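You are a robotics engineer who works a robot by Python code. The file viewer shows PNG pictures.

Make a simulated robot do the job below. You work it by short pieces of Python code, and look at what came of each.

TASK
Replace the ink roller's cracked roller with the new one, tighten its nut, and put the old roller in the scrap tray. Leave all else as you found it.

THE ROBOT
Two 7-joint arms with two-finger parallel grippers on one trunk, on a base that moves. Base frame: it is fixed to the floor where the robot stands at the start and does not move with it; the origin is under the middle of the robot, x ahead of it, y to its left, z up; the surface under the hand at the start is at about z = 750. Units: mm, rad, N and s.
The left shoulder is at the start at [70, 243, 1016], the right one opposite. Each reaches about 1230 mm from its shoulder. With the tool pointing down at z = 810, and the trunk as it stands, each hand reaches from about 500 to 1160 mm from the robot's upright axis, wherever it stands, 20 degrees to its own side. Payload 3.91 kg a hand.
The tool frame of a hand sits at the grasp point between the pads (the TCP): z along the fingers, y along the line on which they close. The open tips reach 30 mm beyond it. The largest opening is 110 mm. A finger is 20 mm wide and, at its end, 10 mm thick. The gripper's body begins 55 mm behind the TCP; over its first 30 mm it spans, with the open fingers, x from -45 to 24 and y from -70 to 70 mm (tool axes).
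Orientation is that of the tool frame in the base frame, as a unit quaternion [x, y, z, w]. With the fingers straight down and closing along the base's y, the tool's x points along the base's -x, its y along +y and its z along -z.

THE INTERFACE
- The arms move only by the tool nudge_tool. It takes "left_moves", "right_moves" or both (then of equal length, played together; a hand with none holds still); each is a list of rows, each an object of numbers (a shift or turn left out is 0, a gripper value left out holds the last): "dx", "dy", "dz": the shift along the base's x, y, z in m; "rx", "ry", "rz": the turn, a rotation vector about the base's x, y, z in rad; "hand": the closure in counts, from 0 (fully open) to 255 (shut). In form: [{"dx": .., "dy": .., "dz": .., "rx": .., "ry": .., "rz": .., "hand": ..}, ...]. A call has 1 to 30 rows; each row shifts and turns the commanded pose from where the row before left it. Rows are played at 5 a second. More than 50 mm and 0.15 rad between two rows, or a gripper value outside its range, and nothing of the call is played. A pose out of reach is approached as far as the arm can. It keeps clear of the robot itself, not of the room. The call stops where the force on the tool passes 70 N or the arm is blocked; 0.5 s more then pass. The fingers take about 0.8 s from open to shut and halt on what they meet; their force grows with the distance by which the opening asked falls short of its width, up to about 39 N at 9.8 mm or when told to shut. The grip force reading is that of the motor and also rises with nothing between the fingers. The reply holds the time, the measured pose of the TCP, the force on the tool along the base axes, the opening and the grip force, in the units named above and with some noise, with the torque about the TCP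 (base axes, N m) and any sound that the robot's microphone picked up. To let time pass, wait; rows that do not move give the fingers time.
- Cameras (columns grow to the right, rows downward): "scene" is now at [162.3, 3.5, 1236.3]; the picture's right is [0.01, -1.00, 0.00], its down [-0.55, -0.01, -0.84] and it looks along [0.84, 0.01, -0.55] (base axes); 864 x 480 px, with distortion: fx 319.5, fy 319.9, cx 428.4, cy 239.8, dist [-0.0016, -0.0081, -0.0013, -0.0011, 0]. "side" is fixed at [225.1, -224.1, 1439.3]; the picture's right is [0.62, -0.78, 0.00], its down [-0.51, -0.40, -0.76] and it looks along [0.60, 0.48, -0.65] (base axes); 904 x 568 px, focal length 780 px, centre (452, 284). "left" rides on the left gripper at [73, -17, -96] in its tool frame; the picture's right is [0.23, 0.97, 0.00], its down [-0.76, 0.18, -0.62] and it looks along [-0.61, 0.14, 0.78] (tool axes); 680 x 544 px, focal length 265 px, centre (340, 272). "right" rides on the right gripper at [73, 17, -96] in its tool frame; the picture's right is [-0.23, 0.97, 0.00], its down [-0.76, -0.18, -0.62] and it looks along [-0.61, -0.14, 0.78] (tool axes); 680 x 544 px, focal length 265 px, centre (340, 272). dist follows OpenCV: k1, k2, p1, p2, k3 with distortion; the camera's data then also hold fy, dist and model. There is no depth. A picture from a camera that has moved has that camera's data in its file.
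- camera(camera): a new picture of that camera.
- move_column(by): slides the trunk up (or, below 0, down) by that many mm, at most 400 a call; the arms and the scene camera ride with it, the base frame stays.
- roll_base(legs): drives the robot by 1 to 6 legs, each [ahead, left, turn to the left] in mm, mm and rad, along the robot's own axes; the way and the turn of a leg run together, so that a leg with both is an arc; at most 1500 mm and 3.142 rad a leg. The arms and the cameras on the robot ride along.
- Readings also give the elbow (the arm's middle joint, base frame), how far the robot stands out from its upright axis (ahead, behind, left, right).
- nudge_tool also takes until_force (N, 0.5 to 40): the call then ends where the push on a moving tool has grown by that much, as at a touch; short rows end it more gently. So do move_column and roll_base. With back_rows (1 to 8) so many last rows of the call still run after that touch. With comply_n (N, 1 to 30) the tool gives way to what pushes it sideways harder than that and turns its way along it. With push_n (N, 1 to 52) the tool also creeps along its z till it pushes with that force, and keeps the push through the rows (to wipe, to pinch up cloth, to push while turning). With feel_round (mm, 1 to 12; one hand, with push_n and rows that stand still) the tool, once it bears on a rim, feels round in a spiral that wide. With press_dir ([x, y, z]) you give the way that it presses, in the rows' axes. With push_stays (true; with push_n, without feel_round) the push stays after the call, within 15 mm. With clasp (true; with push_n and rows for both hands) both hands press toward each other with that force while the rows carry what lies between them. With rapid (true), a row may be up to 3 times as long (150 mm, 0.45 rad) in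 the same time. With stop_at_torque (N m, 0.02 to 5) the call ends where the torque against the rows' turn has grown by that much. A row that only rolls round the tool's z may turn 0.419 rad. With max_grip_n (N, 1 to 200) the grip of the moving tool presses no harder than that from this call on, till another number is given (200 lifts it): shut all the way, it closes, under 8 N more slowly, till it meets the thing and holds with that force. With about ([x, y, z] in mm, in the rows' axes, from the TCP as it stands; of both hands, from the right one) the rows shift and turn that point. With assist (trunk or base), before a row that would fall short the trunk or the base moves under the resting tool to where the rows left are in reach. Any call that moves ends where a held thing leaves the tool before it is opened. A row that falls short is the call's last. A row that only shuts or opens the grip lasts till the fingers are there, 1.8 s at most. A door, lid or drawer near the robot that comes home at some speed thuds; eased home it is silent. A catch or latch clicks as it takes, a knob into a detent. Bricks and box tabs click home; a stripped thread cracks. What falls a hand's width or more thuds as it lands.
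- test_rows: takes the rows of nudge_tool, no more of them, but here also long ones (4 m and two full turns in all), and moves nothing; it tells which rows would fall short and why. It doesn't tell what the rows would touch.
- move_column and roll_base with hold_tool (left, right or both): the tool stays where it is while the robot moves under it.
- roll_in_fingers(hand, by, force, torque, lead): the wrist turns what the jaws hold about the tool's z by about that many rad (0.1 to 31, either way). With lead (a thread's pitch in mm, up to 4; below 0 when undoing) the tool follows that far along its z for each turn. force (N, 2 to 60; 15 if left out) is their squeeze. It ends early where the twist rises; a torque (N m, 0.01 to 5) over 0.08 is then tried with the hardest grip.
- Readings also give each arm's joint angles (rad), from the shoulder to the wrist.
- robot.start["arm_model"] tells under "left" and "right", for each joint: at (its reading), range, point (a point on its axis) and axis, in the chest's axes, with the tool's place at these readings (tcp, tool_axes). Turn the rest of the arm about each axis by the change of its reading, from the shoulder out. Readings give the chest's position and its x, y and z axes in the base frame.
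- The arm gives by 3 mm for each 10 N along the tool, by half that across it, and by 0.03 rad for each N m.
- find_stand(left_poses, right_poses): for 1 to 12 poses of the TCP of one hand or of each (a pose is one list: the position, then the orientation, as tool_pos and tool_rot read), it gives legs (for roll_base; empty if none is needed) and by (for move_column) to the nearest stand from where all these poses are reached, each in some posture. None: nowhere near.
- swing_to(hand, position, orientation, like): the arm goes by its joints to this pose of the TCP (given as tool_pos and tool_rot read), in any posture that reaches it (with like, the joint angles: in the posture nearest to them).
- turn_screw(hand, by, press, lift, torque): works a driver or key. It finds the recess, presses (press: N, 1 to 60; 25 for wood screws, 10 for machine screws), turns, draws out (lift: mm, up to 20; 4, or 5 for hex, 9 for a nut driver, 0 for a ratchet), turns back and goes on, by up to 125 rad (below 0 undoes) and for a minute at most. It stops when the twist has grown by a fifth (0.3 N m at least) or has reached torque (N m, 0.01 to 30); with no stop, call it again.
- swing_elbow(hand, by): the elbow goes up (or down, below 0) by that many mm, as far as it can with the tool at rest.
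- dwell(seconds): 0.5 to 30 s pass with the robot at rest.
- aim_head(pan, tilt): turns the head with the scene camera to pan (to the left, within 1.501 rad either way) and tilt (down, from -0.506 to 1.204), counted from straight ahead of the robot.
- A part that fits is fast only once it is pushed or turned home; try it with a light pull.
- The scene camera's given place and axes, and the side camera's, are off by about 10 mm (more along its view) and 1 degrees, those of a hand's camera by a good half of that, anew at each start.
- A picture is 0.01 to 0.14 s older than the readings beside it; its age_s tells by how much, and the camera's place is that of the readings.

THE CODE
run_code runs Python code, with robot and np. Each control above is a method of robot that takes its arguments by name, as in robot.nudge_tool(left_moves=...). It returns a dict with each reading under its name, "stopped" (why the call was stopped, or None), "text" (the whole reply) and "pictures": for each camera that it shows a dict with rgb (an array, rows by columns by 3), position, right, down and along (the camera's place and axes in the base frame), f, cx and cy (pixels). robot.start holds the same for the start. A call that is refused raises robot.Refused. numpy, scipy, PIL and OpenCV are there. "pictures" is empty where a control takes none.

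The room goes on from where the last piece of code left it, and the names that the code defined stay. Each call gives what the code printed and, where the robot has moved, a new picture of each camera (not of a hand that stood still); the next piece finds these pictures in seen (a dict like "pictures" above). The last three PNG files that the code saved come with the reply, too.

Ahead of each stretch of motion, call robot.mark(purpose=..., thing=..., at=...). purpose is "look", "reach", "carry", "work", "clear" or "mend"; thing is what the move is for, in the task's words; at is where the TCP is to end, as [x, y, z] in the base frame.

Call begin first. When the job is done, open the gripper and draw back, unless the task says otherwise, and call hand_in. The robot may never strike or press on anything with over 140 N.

Request:
begin()

```text
The code runs in /workdir/runs/start0.
t: 0.0
left_tool_pos: [559.3, 433.4, 1026.6]
left_tool_rot: [0.0, 1.0, 0.0, -0.002]
left_ft_force: [0.3, 0.4, -0.1]
left_wrist_torque: [-0.03, 0.0, -0.01]
left_gripper_width: 109.9
left_grip_force: 0.0
left_joint angles: [1.346, 1.302, -0.855, 2.164, 1.806, -2.011, 0.892]
left_elbow: [242.6, 757.4, 1000.7]
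right_tool_pos: [730.9, -118.4, 1065.2]
right_tool_rot: [0.0, 1.0, -0.001, 0.0]
right_ft_force: [0.0, -0.4, 0.4]
right_wrist_torque: [-0.01, -0.01, -0.03]
right_gripper_width: 109.9
right_grip_force: 0.0
right_joint angles: [1.604, 0.623, -1.136, 1.801, -1.438, 2.002, -1.93]
right_elbow: [527.4, -533.3, 1048.7]
trunk travel left (down, up): [-461.0, 479.0]
robot x, y, heading: [-2.9, 1.8, -0.001]
stands out: [790.0, 270.0, 851.0, 622.0]
chest position: [7.6, 2.7, 1016.2]
chest axes: [[1.0, 0.0, -0.0085], [0.0, 1.0, -0.0022], [0.0085, 0.0022, 1.0]]
head pan, tilt: [0.009, 0.574]
at 0 s; pictures: scene, right, left, side
```

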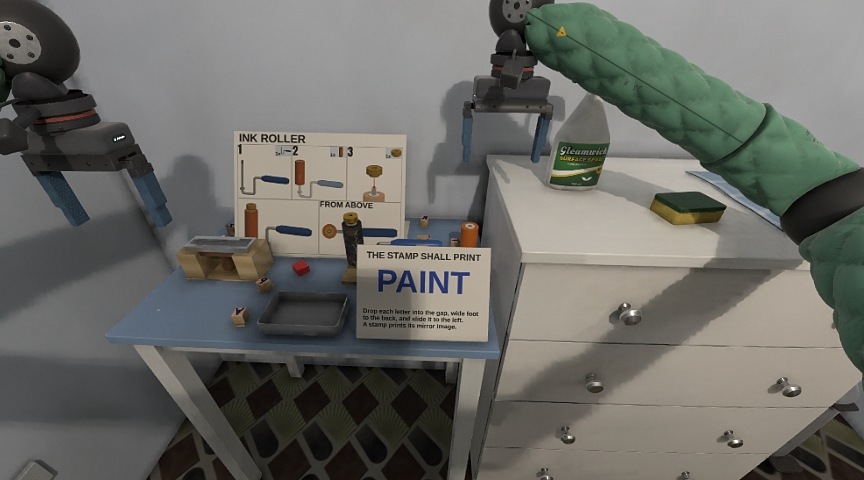

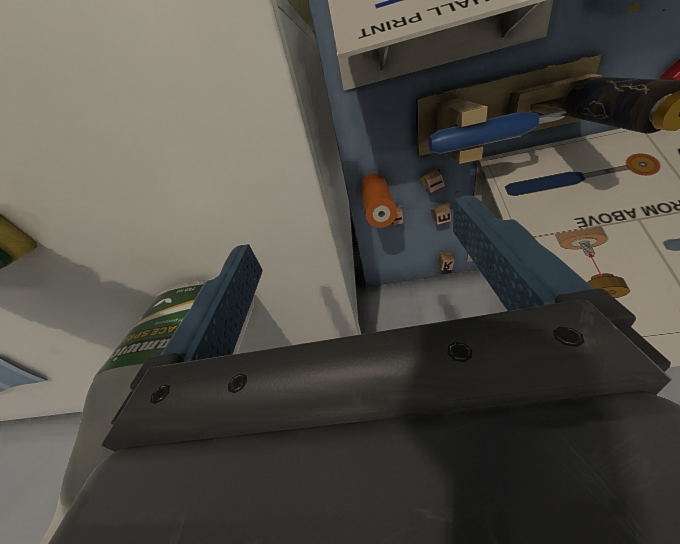

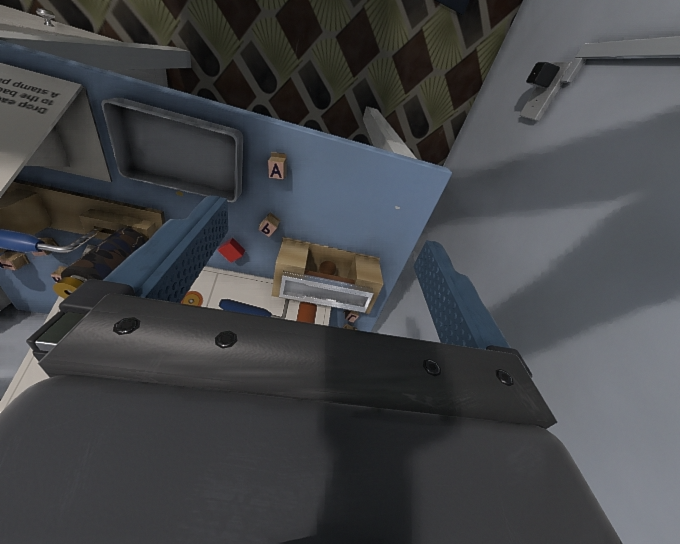

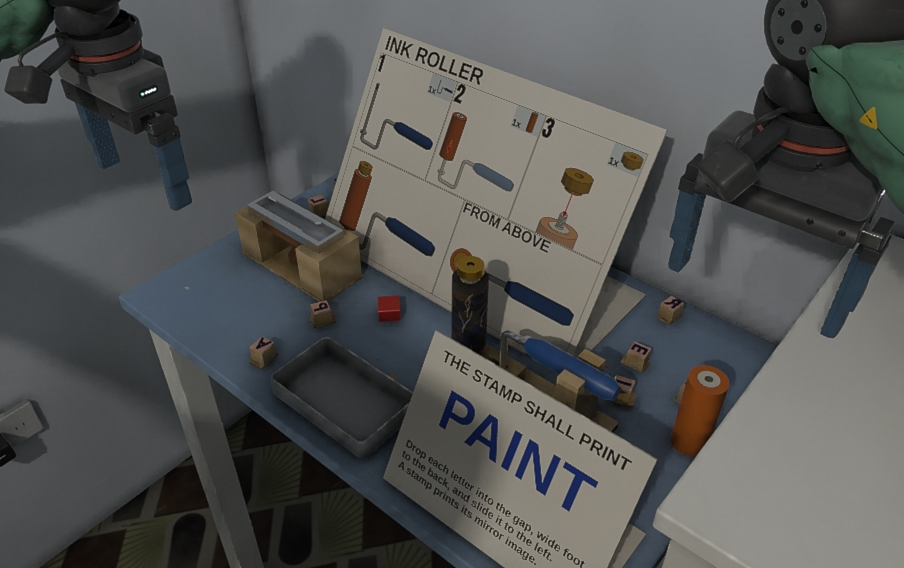

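```python
from PIL import Image
import cv2, json
P=robot.start['pictures']
for k,v in P.items():
    print(k,{a:(np.round(b,4).tolist() if not isinstance(b,str) else b) for a,b in v.items() if a!='rgb'})
print({k:v for k,v in robot.start.items() if k not in('pictures','text')})
def crop(p,box,s,name):
    im=Image.fromarray(p['rgb'] if isinstance(p,dict) else p).crop(box)
    im=im.resize((int(im.width*s),int(im.height*s)),Image.BICUBIC); im.save(name)
crop(P['side'],(320,20,680,360),3,'a.png')
crop(P['side'],(420,230,760,480),4,'b.png')
crop(P['right'],(330,0,680,300),4,'c.png')
```

```text
scene {'position': [162.3, 3.5, 1236.3], 'right': [0.008, -1.0, 0.0021], 'down': [-0.55, -0.0062, -0.8351], 'along': [0.8351, 0.0055, -0.5501], 'f': 319.5, 'cx': 428.4, 'cy': 239.8, 'fy': 319.9, 'dist': [-0.0016, -0.0081, -0.0013, -0.0011, 0.0], 'model': 'radial', 'age_s': 0.127}
right {'position': [656.4, -103.4, 1160.0], 'right': [0.2279, 0.9737, -0.0007], 'down': [0.7614, -0.1777, 0.6234], 'along': [0.6069, -0.1427, -0.7819], 'f': 264.6, 'cx': 340.0, 'cy': 272.0, 'age_s': 0.119}
left {'position': [488.3, 417.2, 1122.0], 'right': [-0.2262, 0.9741, -0.001], 'down': [0.762, 0.1776, 0.6227], 'along': [0.6068, 0.1401, -0.7824], 'f': 264.6, 'cx': 340.0, 'cy': 272.0, 'age_s': 0.108}
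side {'position': [225.1, -224.1, 1439.3], 'right': [0.6239, -0.7815, 0.0], 'down': [-0.5061, -0.404, -0.762], 'along': [0.5955, 0.4754, -0.6475], 'f': 780.3, 'cx': 452.0, 'cy': 284.0, 'age_s': 0.115}
{'stopped': None, 't': 0.0, 'left_tool_pos': [559.3, 433.4, 1026.6], 'left_tool_rot': [0.0, 1.0, 0.0, -0.002], 'left_ft_force': [0.3, 0.4, -0.1], 'left_wrist_torque': [-0.03, 0.0, -0.01], 'left_gripper_width': 109.9, 'left_grip_force': 0.0, 'left_joint angles': [1.346, 1.302, -0.855, 2.164, 1.806, -2.011, 0.892], 'left_elbow': [242.6, 757.4, 1000.7], 'right_tool_pos': [730.9, -118.4, 1065.2], 'right_tool_rot': [0.0, 1.0, -0.001, 0.0], 'right_ft_force': [0.0, -0.4, 0.4], 'right_wrist_torque': [-0.01, -0.01, -0.03], 'right_gripper_width': 109.9, 'right_grip_force': 0.0, 'right_joint angles': [1.604, 0.623, -1.136, 1.801, -1.438, 2.002, -1.93], 'right_elbow': [527.4, -533.3, 1048.7], 'trunk travel left (down, up)': [-461.0, 479.0], 'robot x, y, heading': [-2.9, 1.8, -0.001], 'stands out': [790.0, 270.0, 851.0, 622.0], 'chest position': [7.6, 2.7, 1016.2], 'chest axes': [[1.0, 0.0, -0.0085], [0.0, 1.0, -0.0022], [0.0085, 0.0022, 1.0]], 'head pan, tilt': [0.009, 0.574], 'arm_model': {'left': {'at': [1.3453, 1.30271, -0.85486, 2.16351, 1.80624, -2.01044, 0.89117], 'range': [[-1.15192, 2.96706], [-0.40143, 2.56563], [-2.56563, 2.56563], [0.03491, 2.51327], [-2.86234, 2.86234], [-2.00713, 2.00713], [-3.00197, 3.00197]], 'point': [[61.3, 153.7, 1.6], [61.3, 240.3, 1.8], [103.3, 396.8, -7.1], [232.8, 754.4, -10.0], [348.2, 667.2, 67.4], [539.0, 427.8, 214.0], [539.9, 428.0, 159.0]], 'axis': [[0.0, -1.0, -0.0022], [0.2153, -0.0021, 0.9765], [-0.2587, -0.9644, 0.0549], [0.4555, -0.1719, -0.8735], [-0.562, 0.7054, -0.432], [-0.7776, -0.6286, -0.0147], [-0.0159, -0.0037, 0.9999]], 'slides':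 [False, False, False, False, False, False, False], 'tcp': [542.0, 428.5, 24.0], 'tool_axes': [[-0.9999, -0.0001, -0.0159], [-0.0002, 1.0, 0.0037], [0.0159, 0.0037, -0.9999]]}, 'right': {'at': [1.60378, 0.62378, -1.13586, 1.80135, -1.43867, 2.00189, -1.92981], 'range': [[-1.15192, 2.96706], [-0.40143, 2.56563], [-2.56563, 2.56563], [0.03491, 2.51327], [-2.86234, 2.86234], [-2.00713, 2.00713], [-3.00197, 3.00197]], 'point': [[61.3, -158.1, 0.9], [61.3, -244.7, 0.7], [192.9, -339.5, 6.0], [518.9, -533.4, 34.8], [602.5, -412.6, 107.7], [708.8, -124.3, 252.1], [709.7, -124.2, 197.1]], 'axis': [[0.0, -1.0, -0.0022], [0.0415, 0.0022, -0.9991], [0.8109, -0.5842, 0.0324], [-0.2836, -0.344, 0.8951], [0.3129, 0.8491, 0.4255], [-0.9359, 0.352, -0.0142], [0.0162, 0.003, -0.9999]], 'slides': [False, False, False, False, False, False, False], 'tcp': [711.9, -123.8, 62.1], 'tool_axes': [[-0.9999, 0.0007, -0.0162], [0.0006, 1.0, 0.003], [0.0162, 0.003, -0.9999]]}}}
at 0 s; pictures: a.png, b.png, c.png
```

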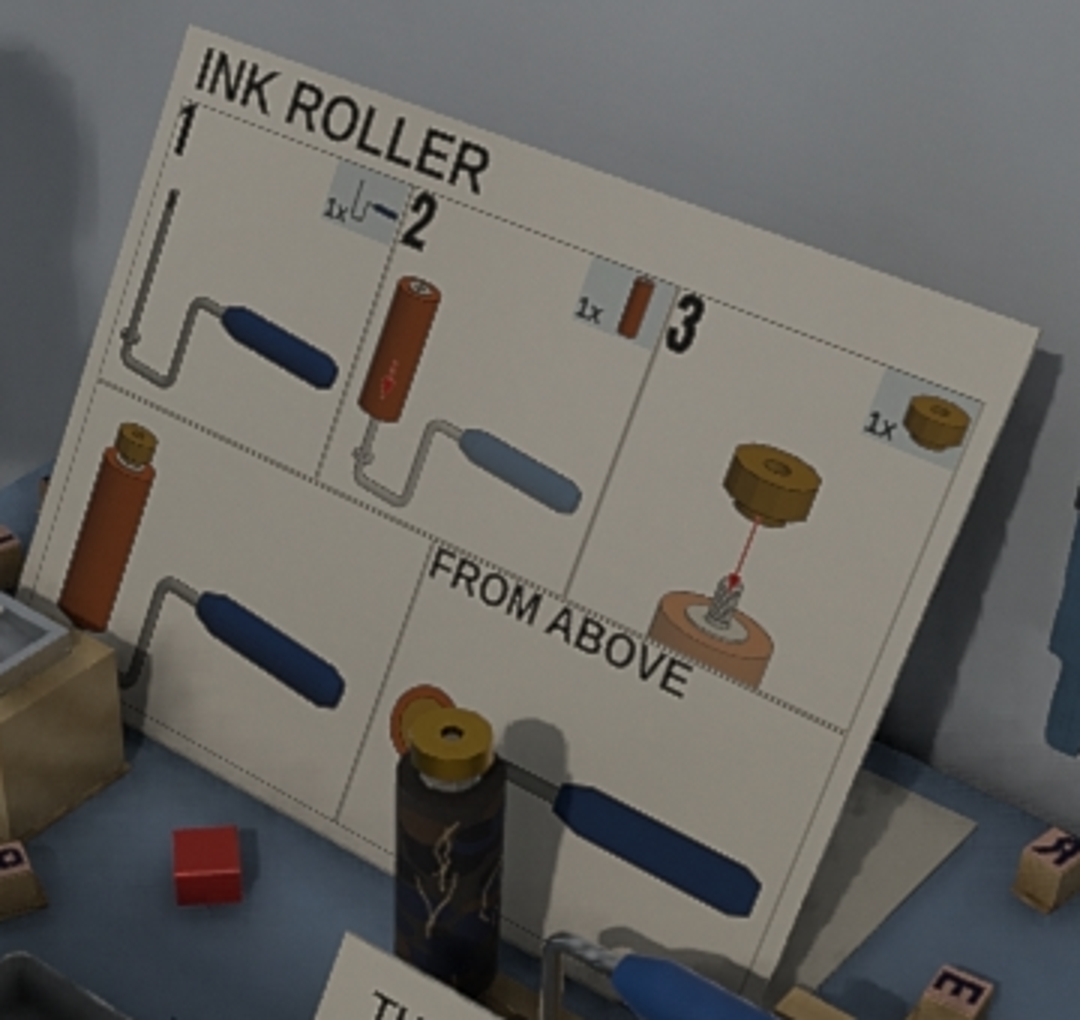

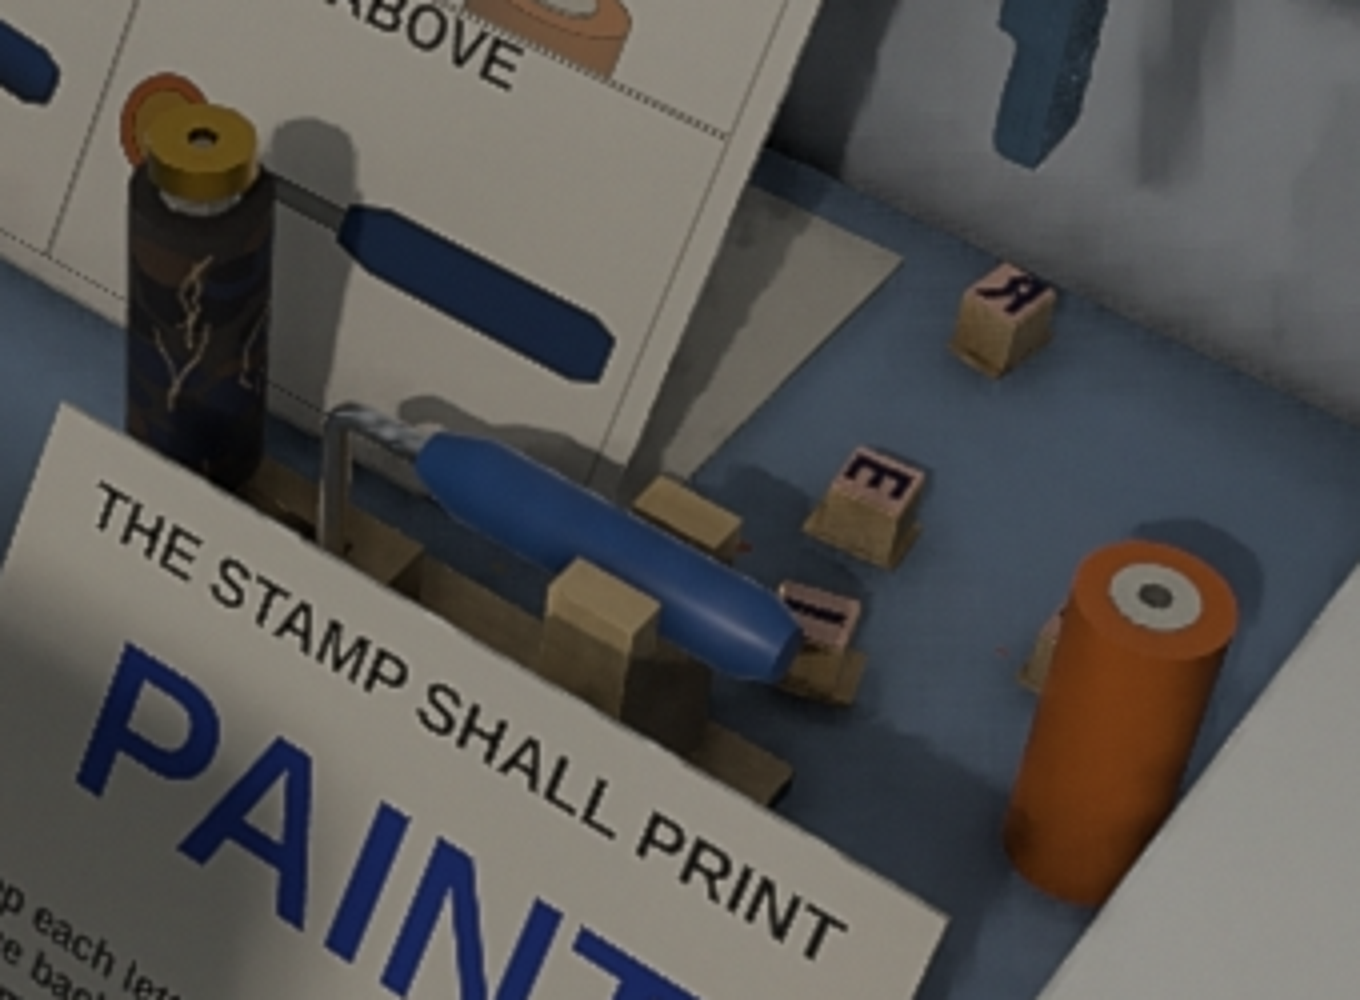

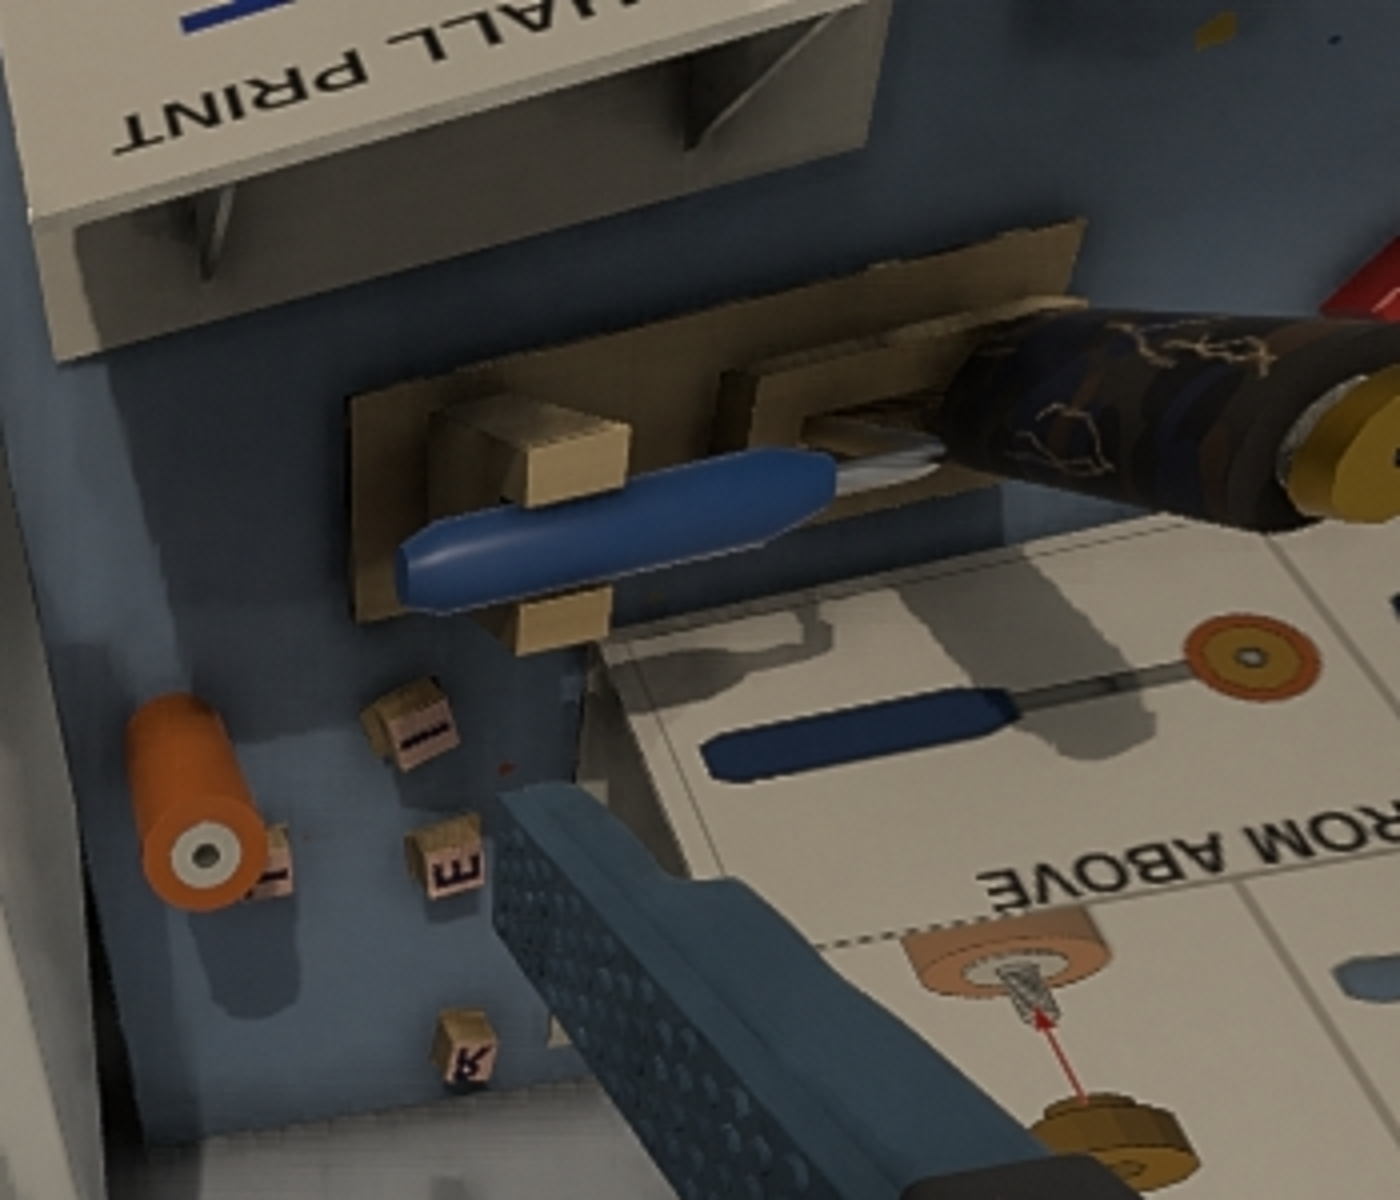

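```python
def gcrop(p,box,s,name,step=20,gain=1.0,pts=None):
    a=p['rgb'] if isinstance(p,dict) else p
    x0,y0,x1,y1=box
    im=np.array(Image.fromarray(a).crop(box).resize((int((x1-x0)*s),int((y1-y0)*s)),Image.BICUBIC)).astype(float)
    im=np.clip(im*gain,0,255).astype(np.uint8).copy()
    if step:
        for x in range((x0//step+1)*step,x1,step):
            X=int((x-x0+.5)*s); cv2.line(im,(X,0),(X,8),(0,255,0),1); cv2.putText(im,str(x),(X-12,20),0,.4,(0,255,0),1)
            for y in range((y0//step+1)*step,y1,step):
                cv2.circle(im,(X,int((y-y0+.5)*s)),1,(0,255,0),-1)
        for y in range((y0//step+1)*step,y1,step):
            Y=int((y-y0+.5)*s); cv2.line(im,(0,Y),(8,Y),(0,255,0),1); cv2.putText(im,str(y),(10,Y+4),0,.4,(0,255,0),1)
    if pts is not None:
        for u,v in pts:
            cv2.circle(im,(int((u-x0+.5)*s),int((v-y0+.5)*s)),1,(255,0,255),-1)
    Image.fromarray(im).save(name)
gcrop(P['scene'],(240,190,520,350),5,'a.png',gain=1.4)
gcrop(P['left'],(0,60,300,330),4,'b.png',gain=1.4)
gcrop(P['right'],(560,40,680,160),8,'c.png',step=10,gain=1.5)
```

```text
at 0 s; pictures: a.png, b.png, c.png
```

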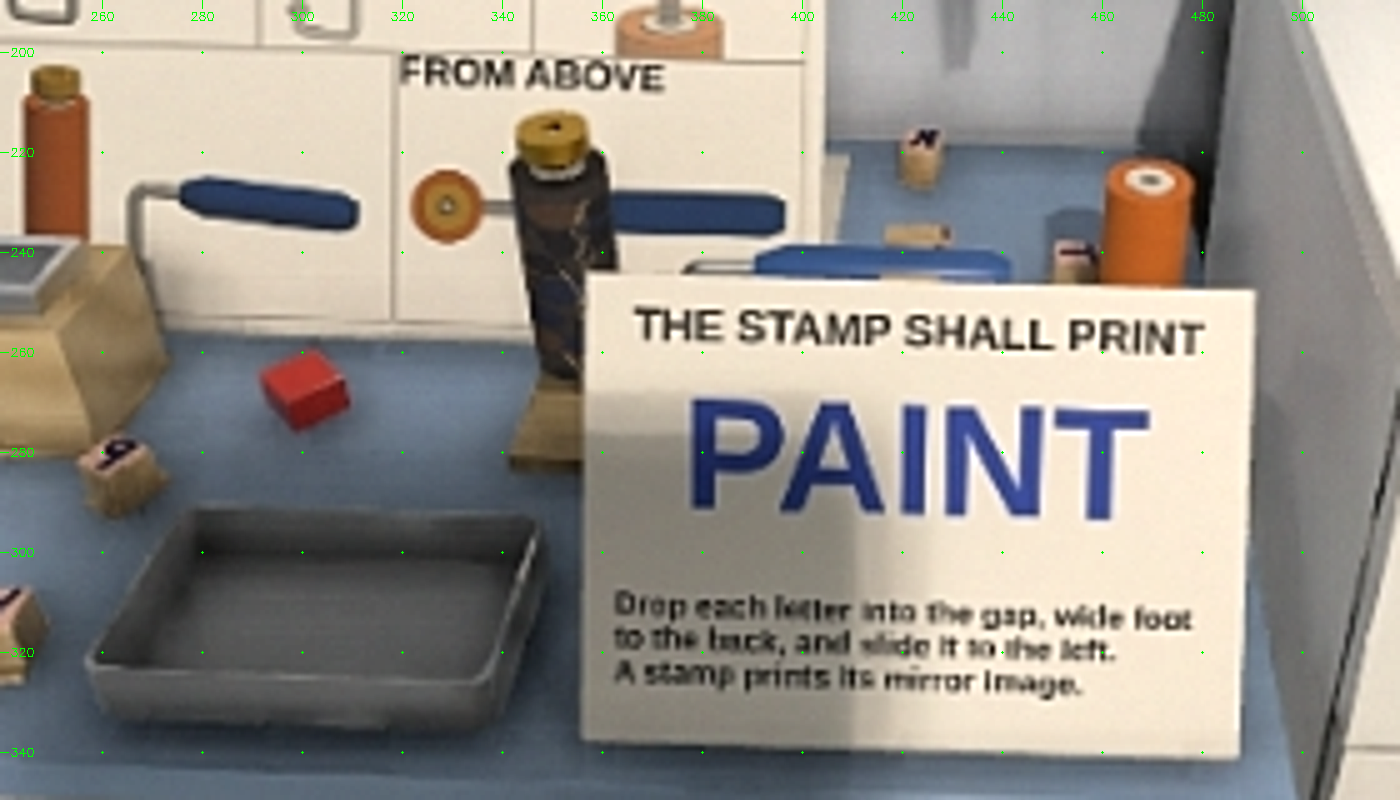

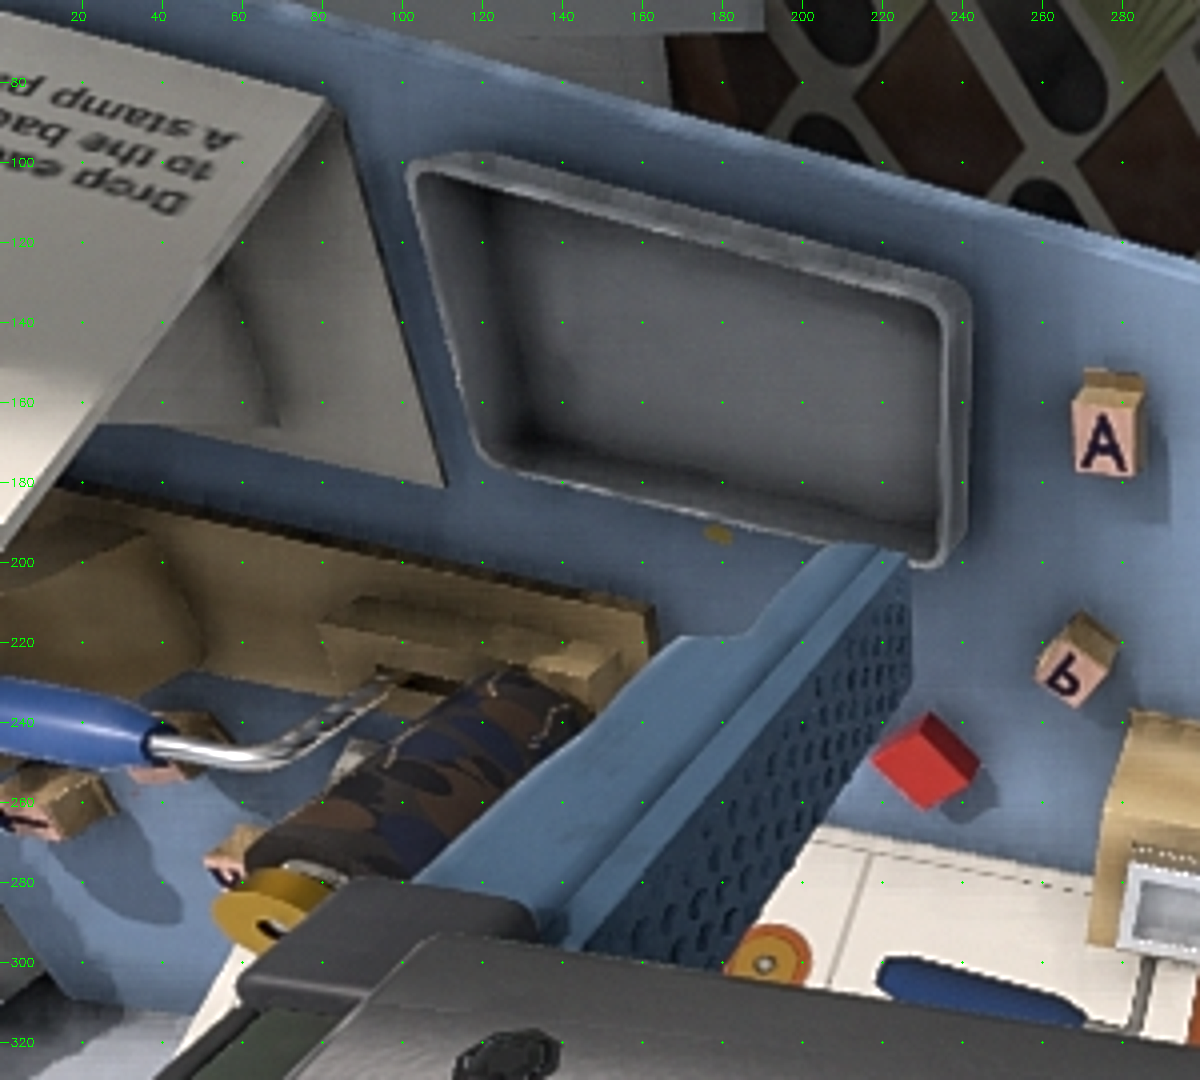

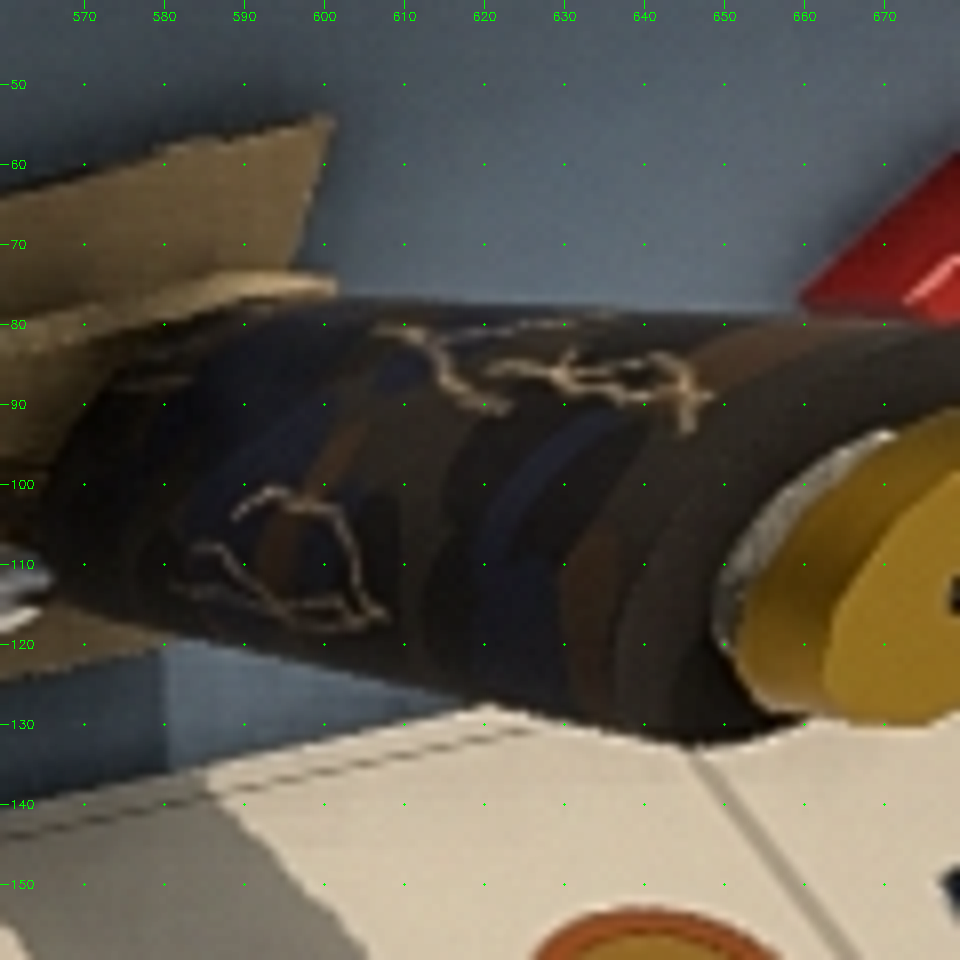

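```python
gcrop(P['side'],(230,230,560,500),4,'a.png',gain=1.6)
gcrop(P['side'],(540,220,904,568),3.5,'b.png',gain=1.6)
gcrop(P['scene'],(220,120,560,280),4,'c.png',gain=1.2)
```

```text
at 0 s; pictures: a.png, b.png, c.png
```

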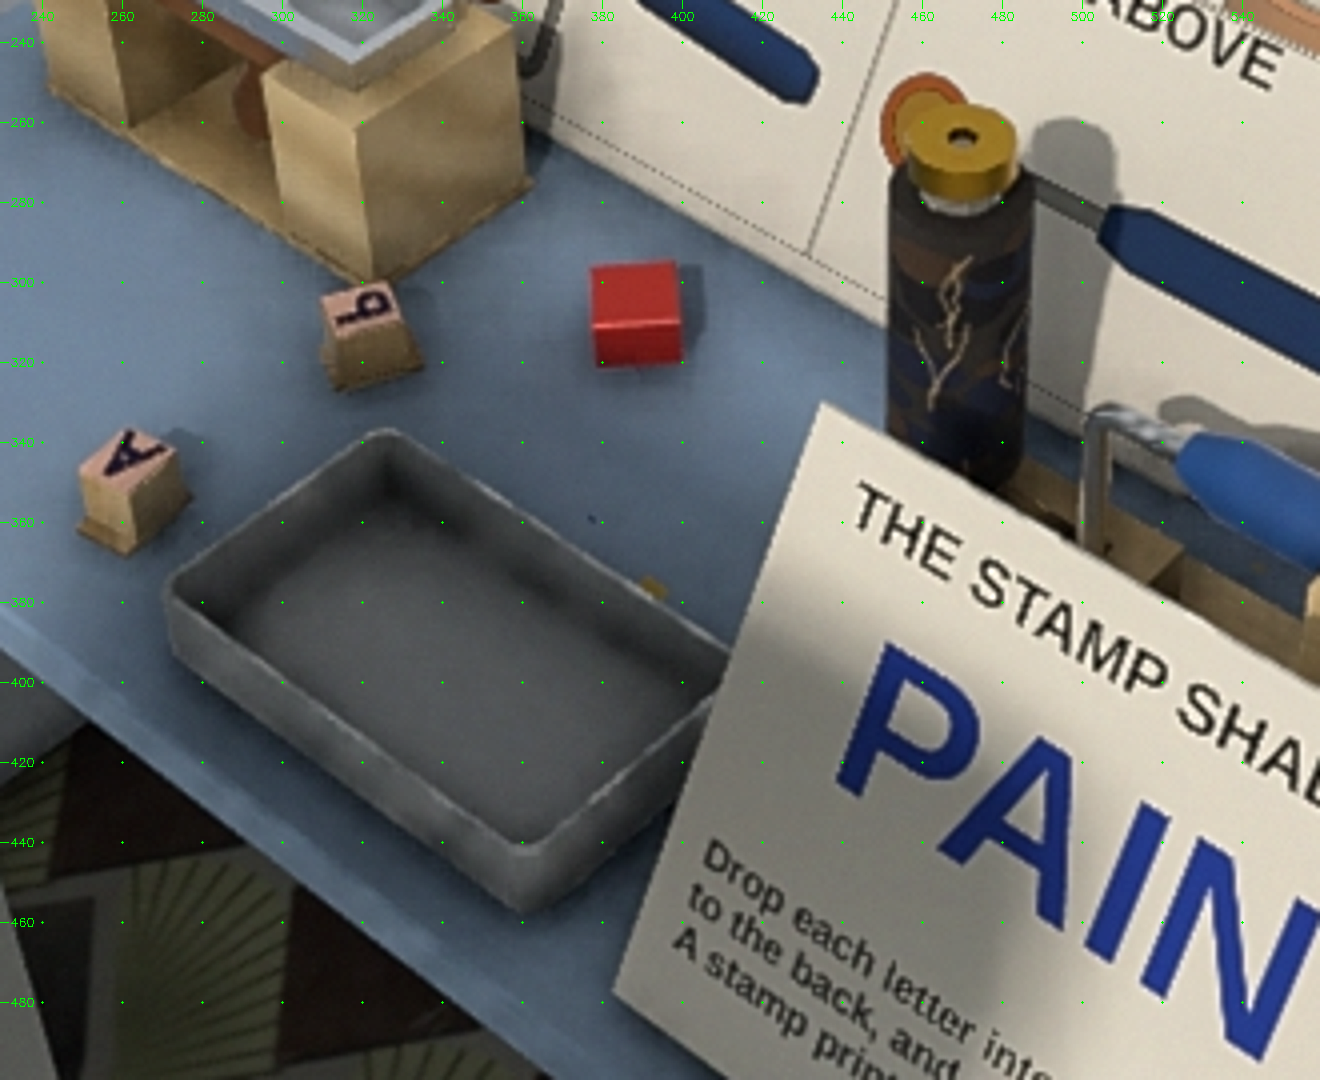

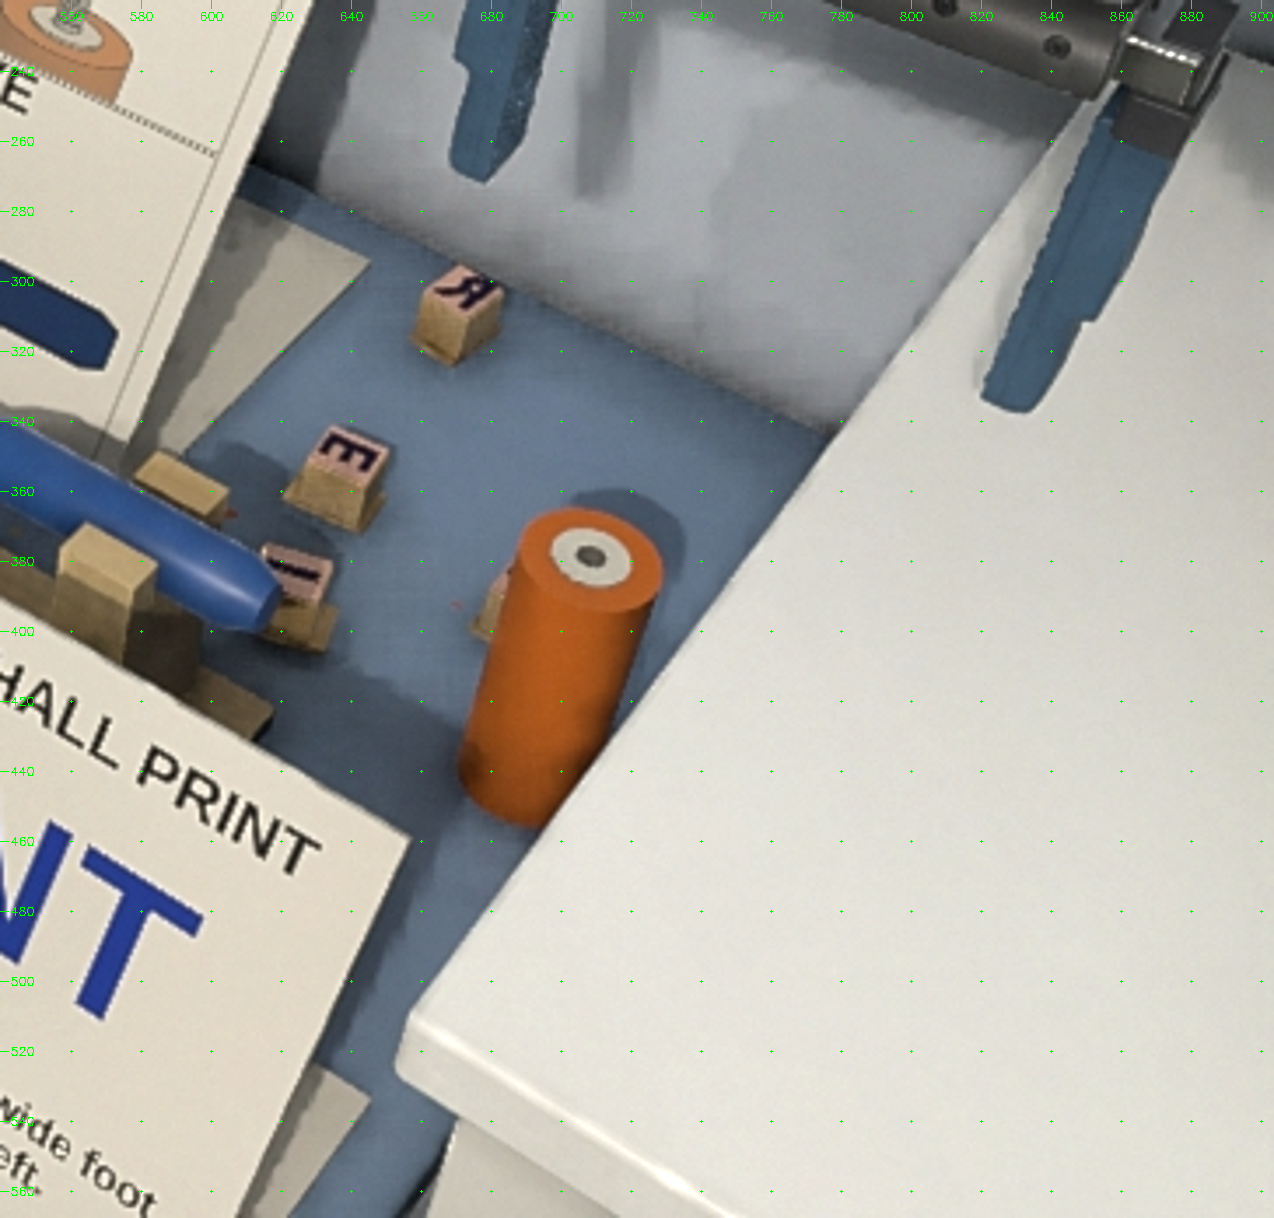

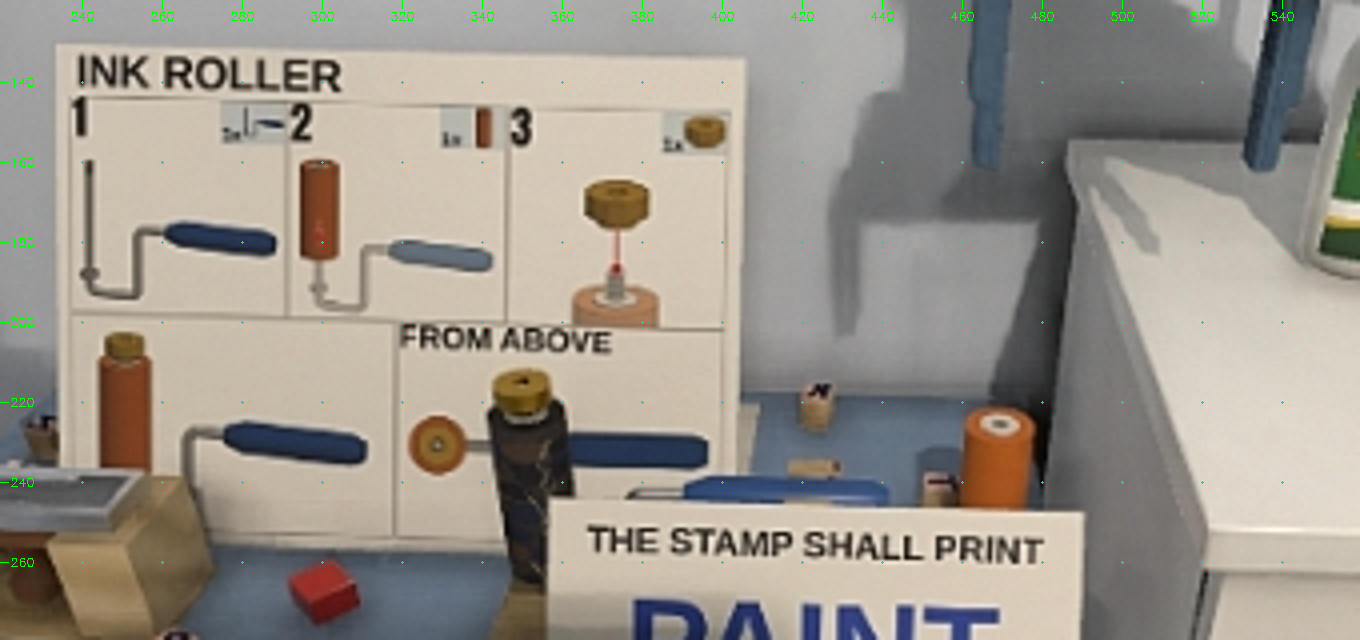

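```python
from scipy.spatial.transform import Rotation as Rot
from scipy.optimize import least_squares
def camR(p): return np.array([p['right'],p['down'],p['along']],float).T
CORR={k:np.zeros(6) for k in ['scene','side','left','right']}
def cpose(p,name,c=None):
    c=CORR[name] if c is None else c
    R=camR(p); return np.array(p['position'],float)+R@c[:3], R@Rot.from_rotvec(c[3:]).as_matrix()
def proj(p,name,X,c=None):
    o,R=cpose(p,name,c); q=(np.atleast_2d(X)-o)@R
    x=q[:,0]/q[:,2]; y=q[:,1]/q[:,2]
    if 'dist' in p:
        k1,k2,p1,p2,k3=p['dist']; r2=x*x+y*y; g=1+k1*r2+k2*r2*r2
        x,y=x*g+2*p1*x*y+p2*(r2+2*x*x), y*g+p1*(r2+2*y*y)+2*p2*x*y
    return np.c_[p['f']*x+p['cx']-.5,p.get('fy',p['f'])*y+p['cy']-.5]
def ray(p,name,uv):
    o,R=cpose(p,name)
    x=(uv[0]+.5-p['cx'])/p['f']; y=(uv[1]+.5-p['cy'])/p.get('fy',p['f'])
    if 'dist' in p:
        x,y=cv2.undistortPoints(np.array([[[x,y]]]),np.eye(3),np.array(p['dist']))[0,0]
    d=R@np.array([x,y,1]); return o,d/np.linalg.norm(d)
def onz(p,name,uv,z):
    o,d=ray(p,name,uv); return o+d*(z-o[2])/d[2]
VIEWS={k+'0':(P[k],k) for k in P}
def tri(obs):
    A=np.zeros((3,3));b=np.zeros(3)
    for v,uv in obs.items():
        o,d=ray(*VIEWS[v],uv); M=np.eye(3)-np.outer(d,d); A+=M;b+=M@o
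    return np.linalg.solve(A,b)
OBS={
'nut':dict(scene0=(350,214.7),side0=(470,263.7),left0=(67.5,291.7),right0=(681.5,112.3)),
'new':dict(scene0=(469.4,225.4),side0=(708.5,378.5),right0=(380.8,213.2)),
'pTL':dict(scene0=(356.8,243.6),side0=(434.8,330)),
'pTR':dict(scene0=(490.5,247.7),side0=(657,459),right0=(337,53.5)),
'pBL':dict(scene0=(355.8,337.5),side0=(382.5,477),left0=(81,83.5)),
'R':dict(scene0=(424.3,217),side0=(672,302.5),right0=(447,265)),
'E':dict(side0=(639.3,348.5),right0=(443.3,217.8)),
'circ':dict(scene0=(328.8,230.6),right0=(642.3,163.8),left0=(190.6,300.3)),
'red':dict(scene0=(300.5,266),side0=(388.3,302.7),left0=(228.5,251.5)),
'A':dict(side0=(261.5,344),left0=(275.8,170)),
'b':dict(side0=(319.7,305.5),left0=(266,228.5),scene0=(262.5,279.5)),
'ys':dict(side0=(392.5,376.5),left0=(179,193),right0=(633.8,7.5)),
'bs':dict(side0=(377.3,359),right0=(663,9.5)),
'iTL':dict(scene0=(233.3,130.5),side0=(383.3,28)),
'iTR':dict(scene0=(406,134.3),side0=(666,129)),
'dres':dict(scene0=(521.5,251),side0=(657.5,509)),
'standFL':dict(scene0=(341.5,281.2),left0=(160.5,211.5),right0=(601.3,54.3)),
}
KNOWN=[]  # (view, X, uv, sigma px)
ZPRI={'ys':(750,5),'bs':(750,5)}
def BA(verbose=True):
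    names=list(OBS); cams=list(CORR)
    x0=np.r_[np.concatenate([CORR[c] for c in cams]),np.concatenate([tri(OBS[n]) for n in names])]
    def res(x):
        C={c:x[6*i:6*i+6] for i,c in enumerate(cams)}; r=[]
        for c in cams:
            s=1 if c in('scene','side') else .55
            r+=list(C[c]/(s*np.array([6,6,10,.01,.01,.01])))
        for i,n in enumerate(names):
            X=x[24+3*i:27+3*i]
            for v,uv in OBS[n].items():
                p,c=VIEWS[v]; r+=list((proj(p,c,X,C[c])[0]-uv)/.6)
            if n in ZPRI: r.append((X[2]-ZPRI[n][0])/ZPRI[n][1])
        for v,X,uv,s in KNOWN:
            p,c=VIEWS[v]; r+=list((proj(p,c,X,C[c])[0]-uv)/s)
        return np.array(r)
    s=least_squares(res,x0,loss='soft_l1',x_scale='jac')
    cov=np.linalg.inv(s.jac.T@s.jac); sd=np.sqrt(np.diag(cov))
    for i,c in enumerate(cams): CORR[c]=s.x[6*i:6*i+6]
    L={n:s.x[24+3*i:27+3*i] for i,n in enumerate(names)}
    if verbose:
        for c in cams: print(c,CORR[c][:3].round(1),np.degrees(CORR[c][3:]).round(2))
        for i,n in enumerate(names):
            print(n,L[n].round(1),sd[24+3*i:27+3*i].round(1),{v:(proj(*VIEWS[v],L[n])[0]-uv).round(1).tolist() for v,uv in OBS[n].items()})
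        for v,X,uv,s_ in KNOWN: print(v,(proj(*VIEWS[v],X)[0]-uv).round(1),end=';')
    return L
L=BA()
def toolM(r,h): return np.array(r[h+'_tool_pos'],float),Rot.from_quat(r[h+'_tool_rot']).as_matrix()
def tipc(r,h):
    t,R=toolM(r,h); w=r[h+'_gripper_width']/2
    return np.array([t+R@np.array([x,s*y,30]) for s in(-1,1) for x in(-10,10) for y in (w,w+10)])
S=robot.start
gcrop(P['side'],(640,170,904,350),5,'a.png',gain=1.6,pts=proj(P['side'],'side',tipc(S,'right')))
gcrop(P['right'],(190,170,540,330),4,'b.png',gain=1.6,pts=proj(P['right'],'right',tipc(S,'right')))
gcrop(P['left'],(150,170,500,330),4,'c.png',gain=1.6,pts=proj(P['left'],'left',tipc(S,'left')))
```

```text
scene [ 0.5 -2.2 26.9] [-0.    0.05 -0.4 ]
side [ 0.4  4.1 20.6] [ 0.09  0.36 -0.29]
left [ 2.1 -0.2 -4.5] [ 0.01  0.05 -0.03]
right [-1.4  0.6 -1. ] [ 0.15 -0.07  0.13]
nut [753.8 165.2 905.6] [3.4 2.9 2.7] {'scene0': [-0.1, 0.4], 'side0': [0.5, -0.0], 'left0': [0.1, 0.1], 'right0': [0.1, -0.1]}
new [817.1 -88.3 847.2] [4.  3.3 4.1] {'scene0': [-0.0, 0.0], 'side0': [0.0, -0.0], 'right0': [-0.0, -0.0]}
pTL [653.1 131.3 904.1] [4.1 3.2 3.8] {'scene0': [0.2, 0.2], 'side0': [-0.0, -0.1]}
pTR [ 650.9 -105.5  902.1] [3.2 3.1 3.2] {'scene0': [0.3, -0.5], 'side0': [-0.3, 0.2], 'right0': [0.0, 0.1]}
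pBL [571.8 134.7 754.3] [3.5 3.  3.2] {'scene0': [-0.1, -0.4], 'side0': [0.1, 0.1], 'left0': [0.1, -0.1]}
R [985.5  19.4 772.7] [6.7 3.8 5.8] {'scene0': [-0.3, 0.1], 'side0': [0.1, -0.3], 'right0': [-0.3, -0.3]}
E [887.7  13.  770.9] [5.4 3.6 5.7] {'side0': [-0.1, -0.1], 'right0': [-0.2, 0.0]}
circ [844.5 247.9 810.9] [3.9 3.3 3.1] {'scene0': [0.1, 0.0], 'right0': [0.0, 0.1], 'left0': [0.0, -0.1]}
red [762.2 297.8 769.1] [3.9 3.5 3.5] {'scene0': [-0.1, -1.2], 'side0': [-0.1, 0.7], 'left0': [0.0, 0.3]}
A [612.2 362.7 772.7] [3.6 3.6 3.5] {'side0': [0.1, -0.1], 'left0': [0.0, -0.1]}
b [700.6 355.8 776. ] [3.8 3.6 3.5] {'side0': [0.1, -0.2], 'left0': [-0.0, -0.1], 'scene0': [-0.0, 0.2]}
ys [685.5 223.3 749.8] [3.6 3.2 3.2] {'side0': [-0.1, -0.1], 'left0': [-0.1, -0.5], 'right0': [0.1, 0.2]}
bs [694.7 255.4 750.1] [3.6 3.6 3.3] {'side0': [0.1, 0.3], 'right0': [0.2, 0.1]}
iTL [ 968.5  478.4 1013.1] [8.5 7.7 4.9] {'scene0': [0.5, 0.4], 'side0': [-0.2, -0.3]}
iTR [ 957.9   62.8 1013.6] [6.7 3.6 4.3] {'scene0': [-0.4, -0.4], 'side0': [0.1, 0.2]}
dres [ 576.8 -135.4  946.6] [3.8 3.2 3.9] {'scene0': [0.2, 0.3], 'side0': [-0.0, -0.2]}
standFL [719.9 196.2 758.1] [3.6 3.2 3.2] {'scene0': [-0.5, 0.1], 'left0': [-0.1, 0.8], 'right0': [-0.3, -0.3]}
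at 0 s; pictures: a.png, b.png, c.png
```

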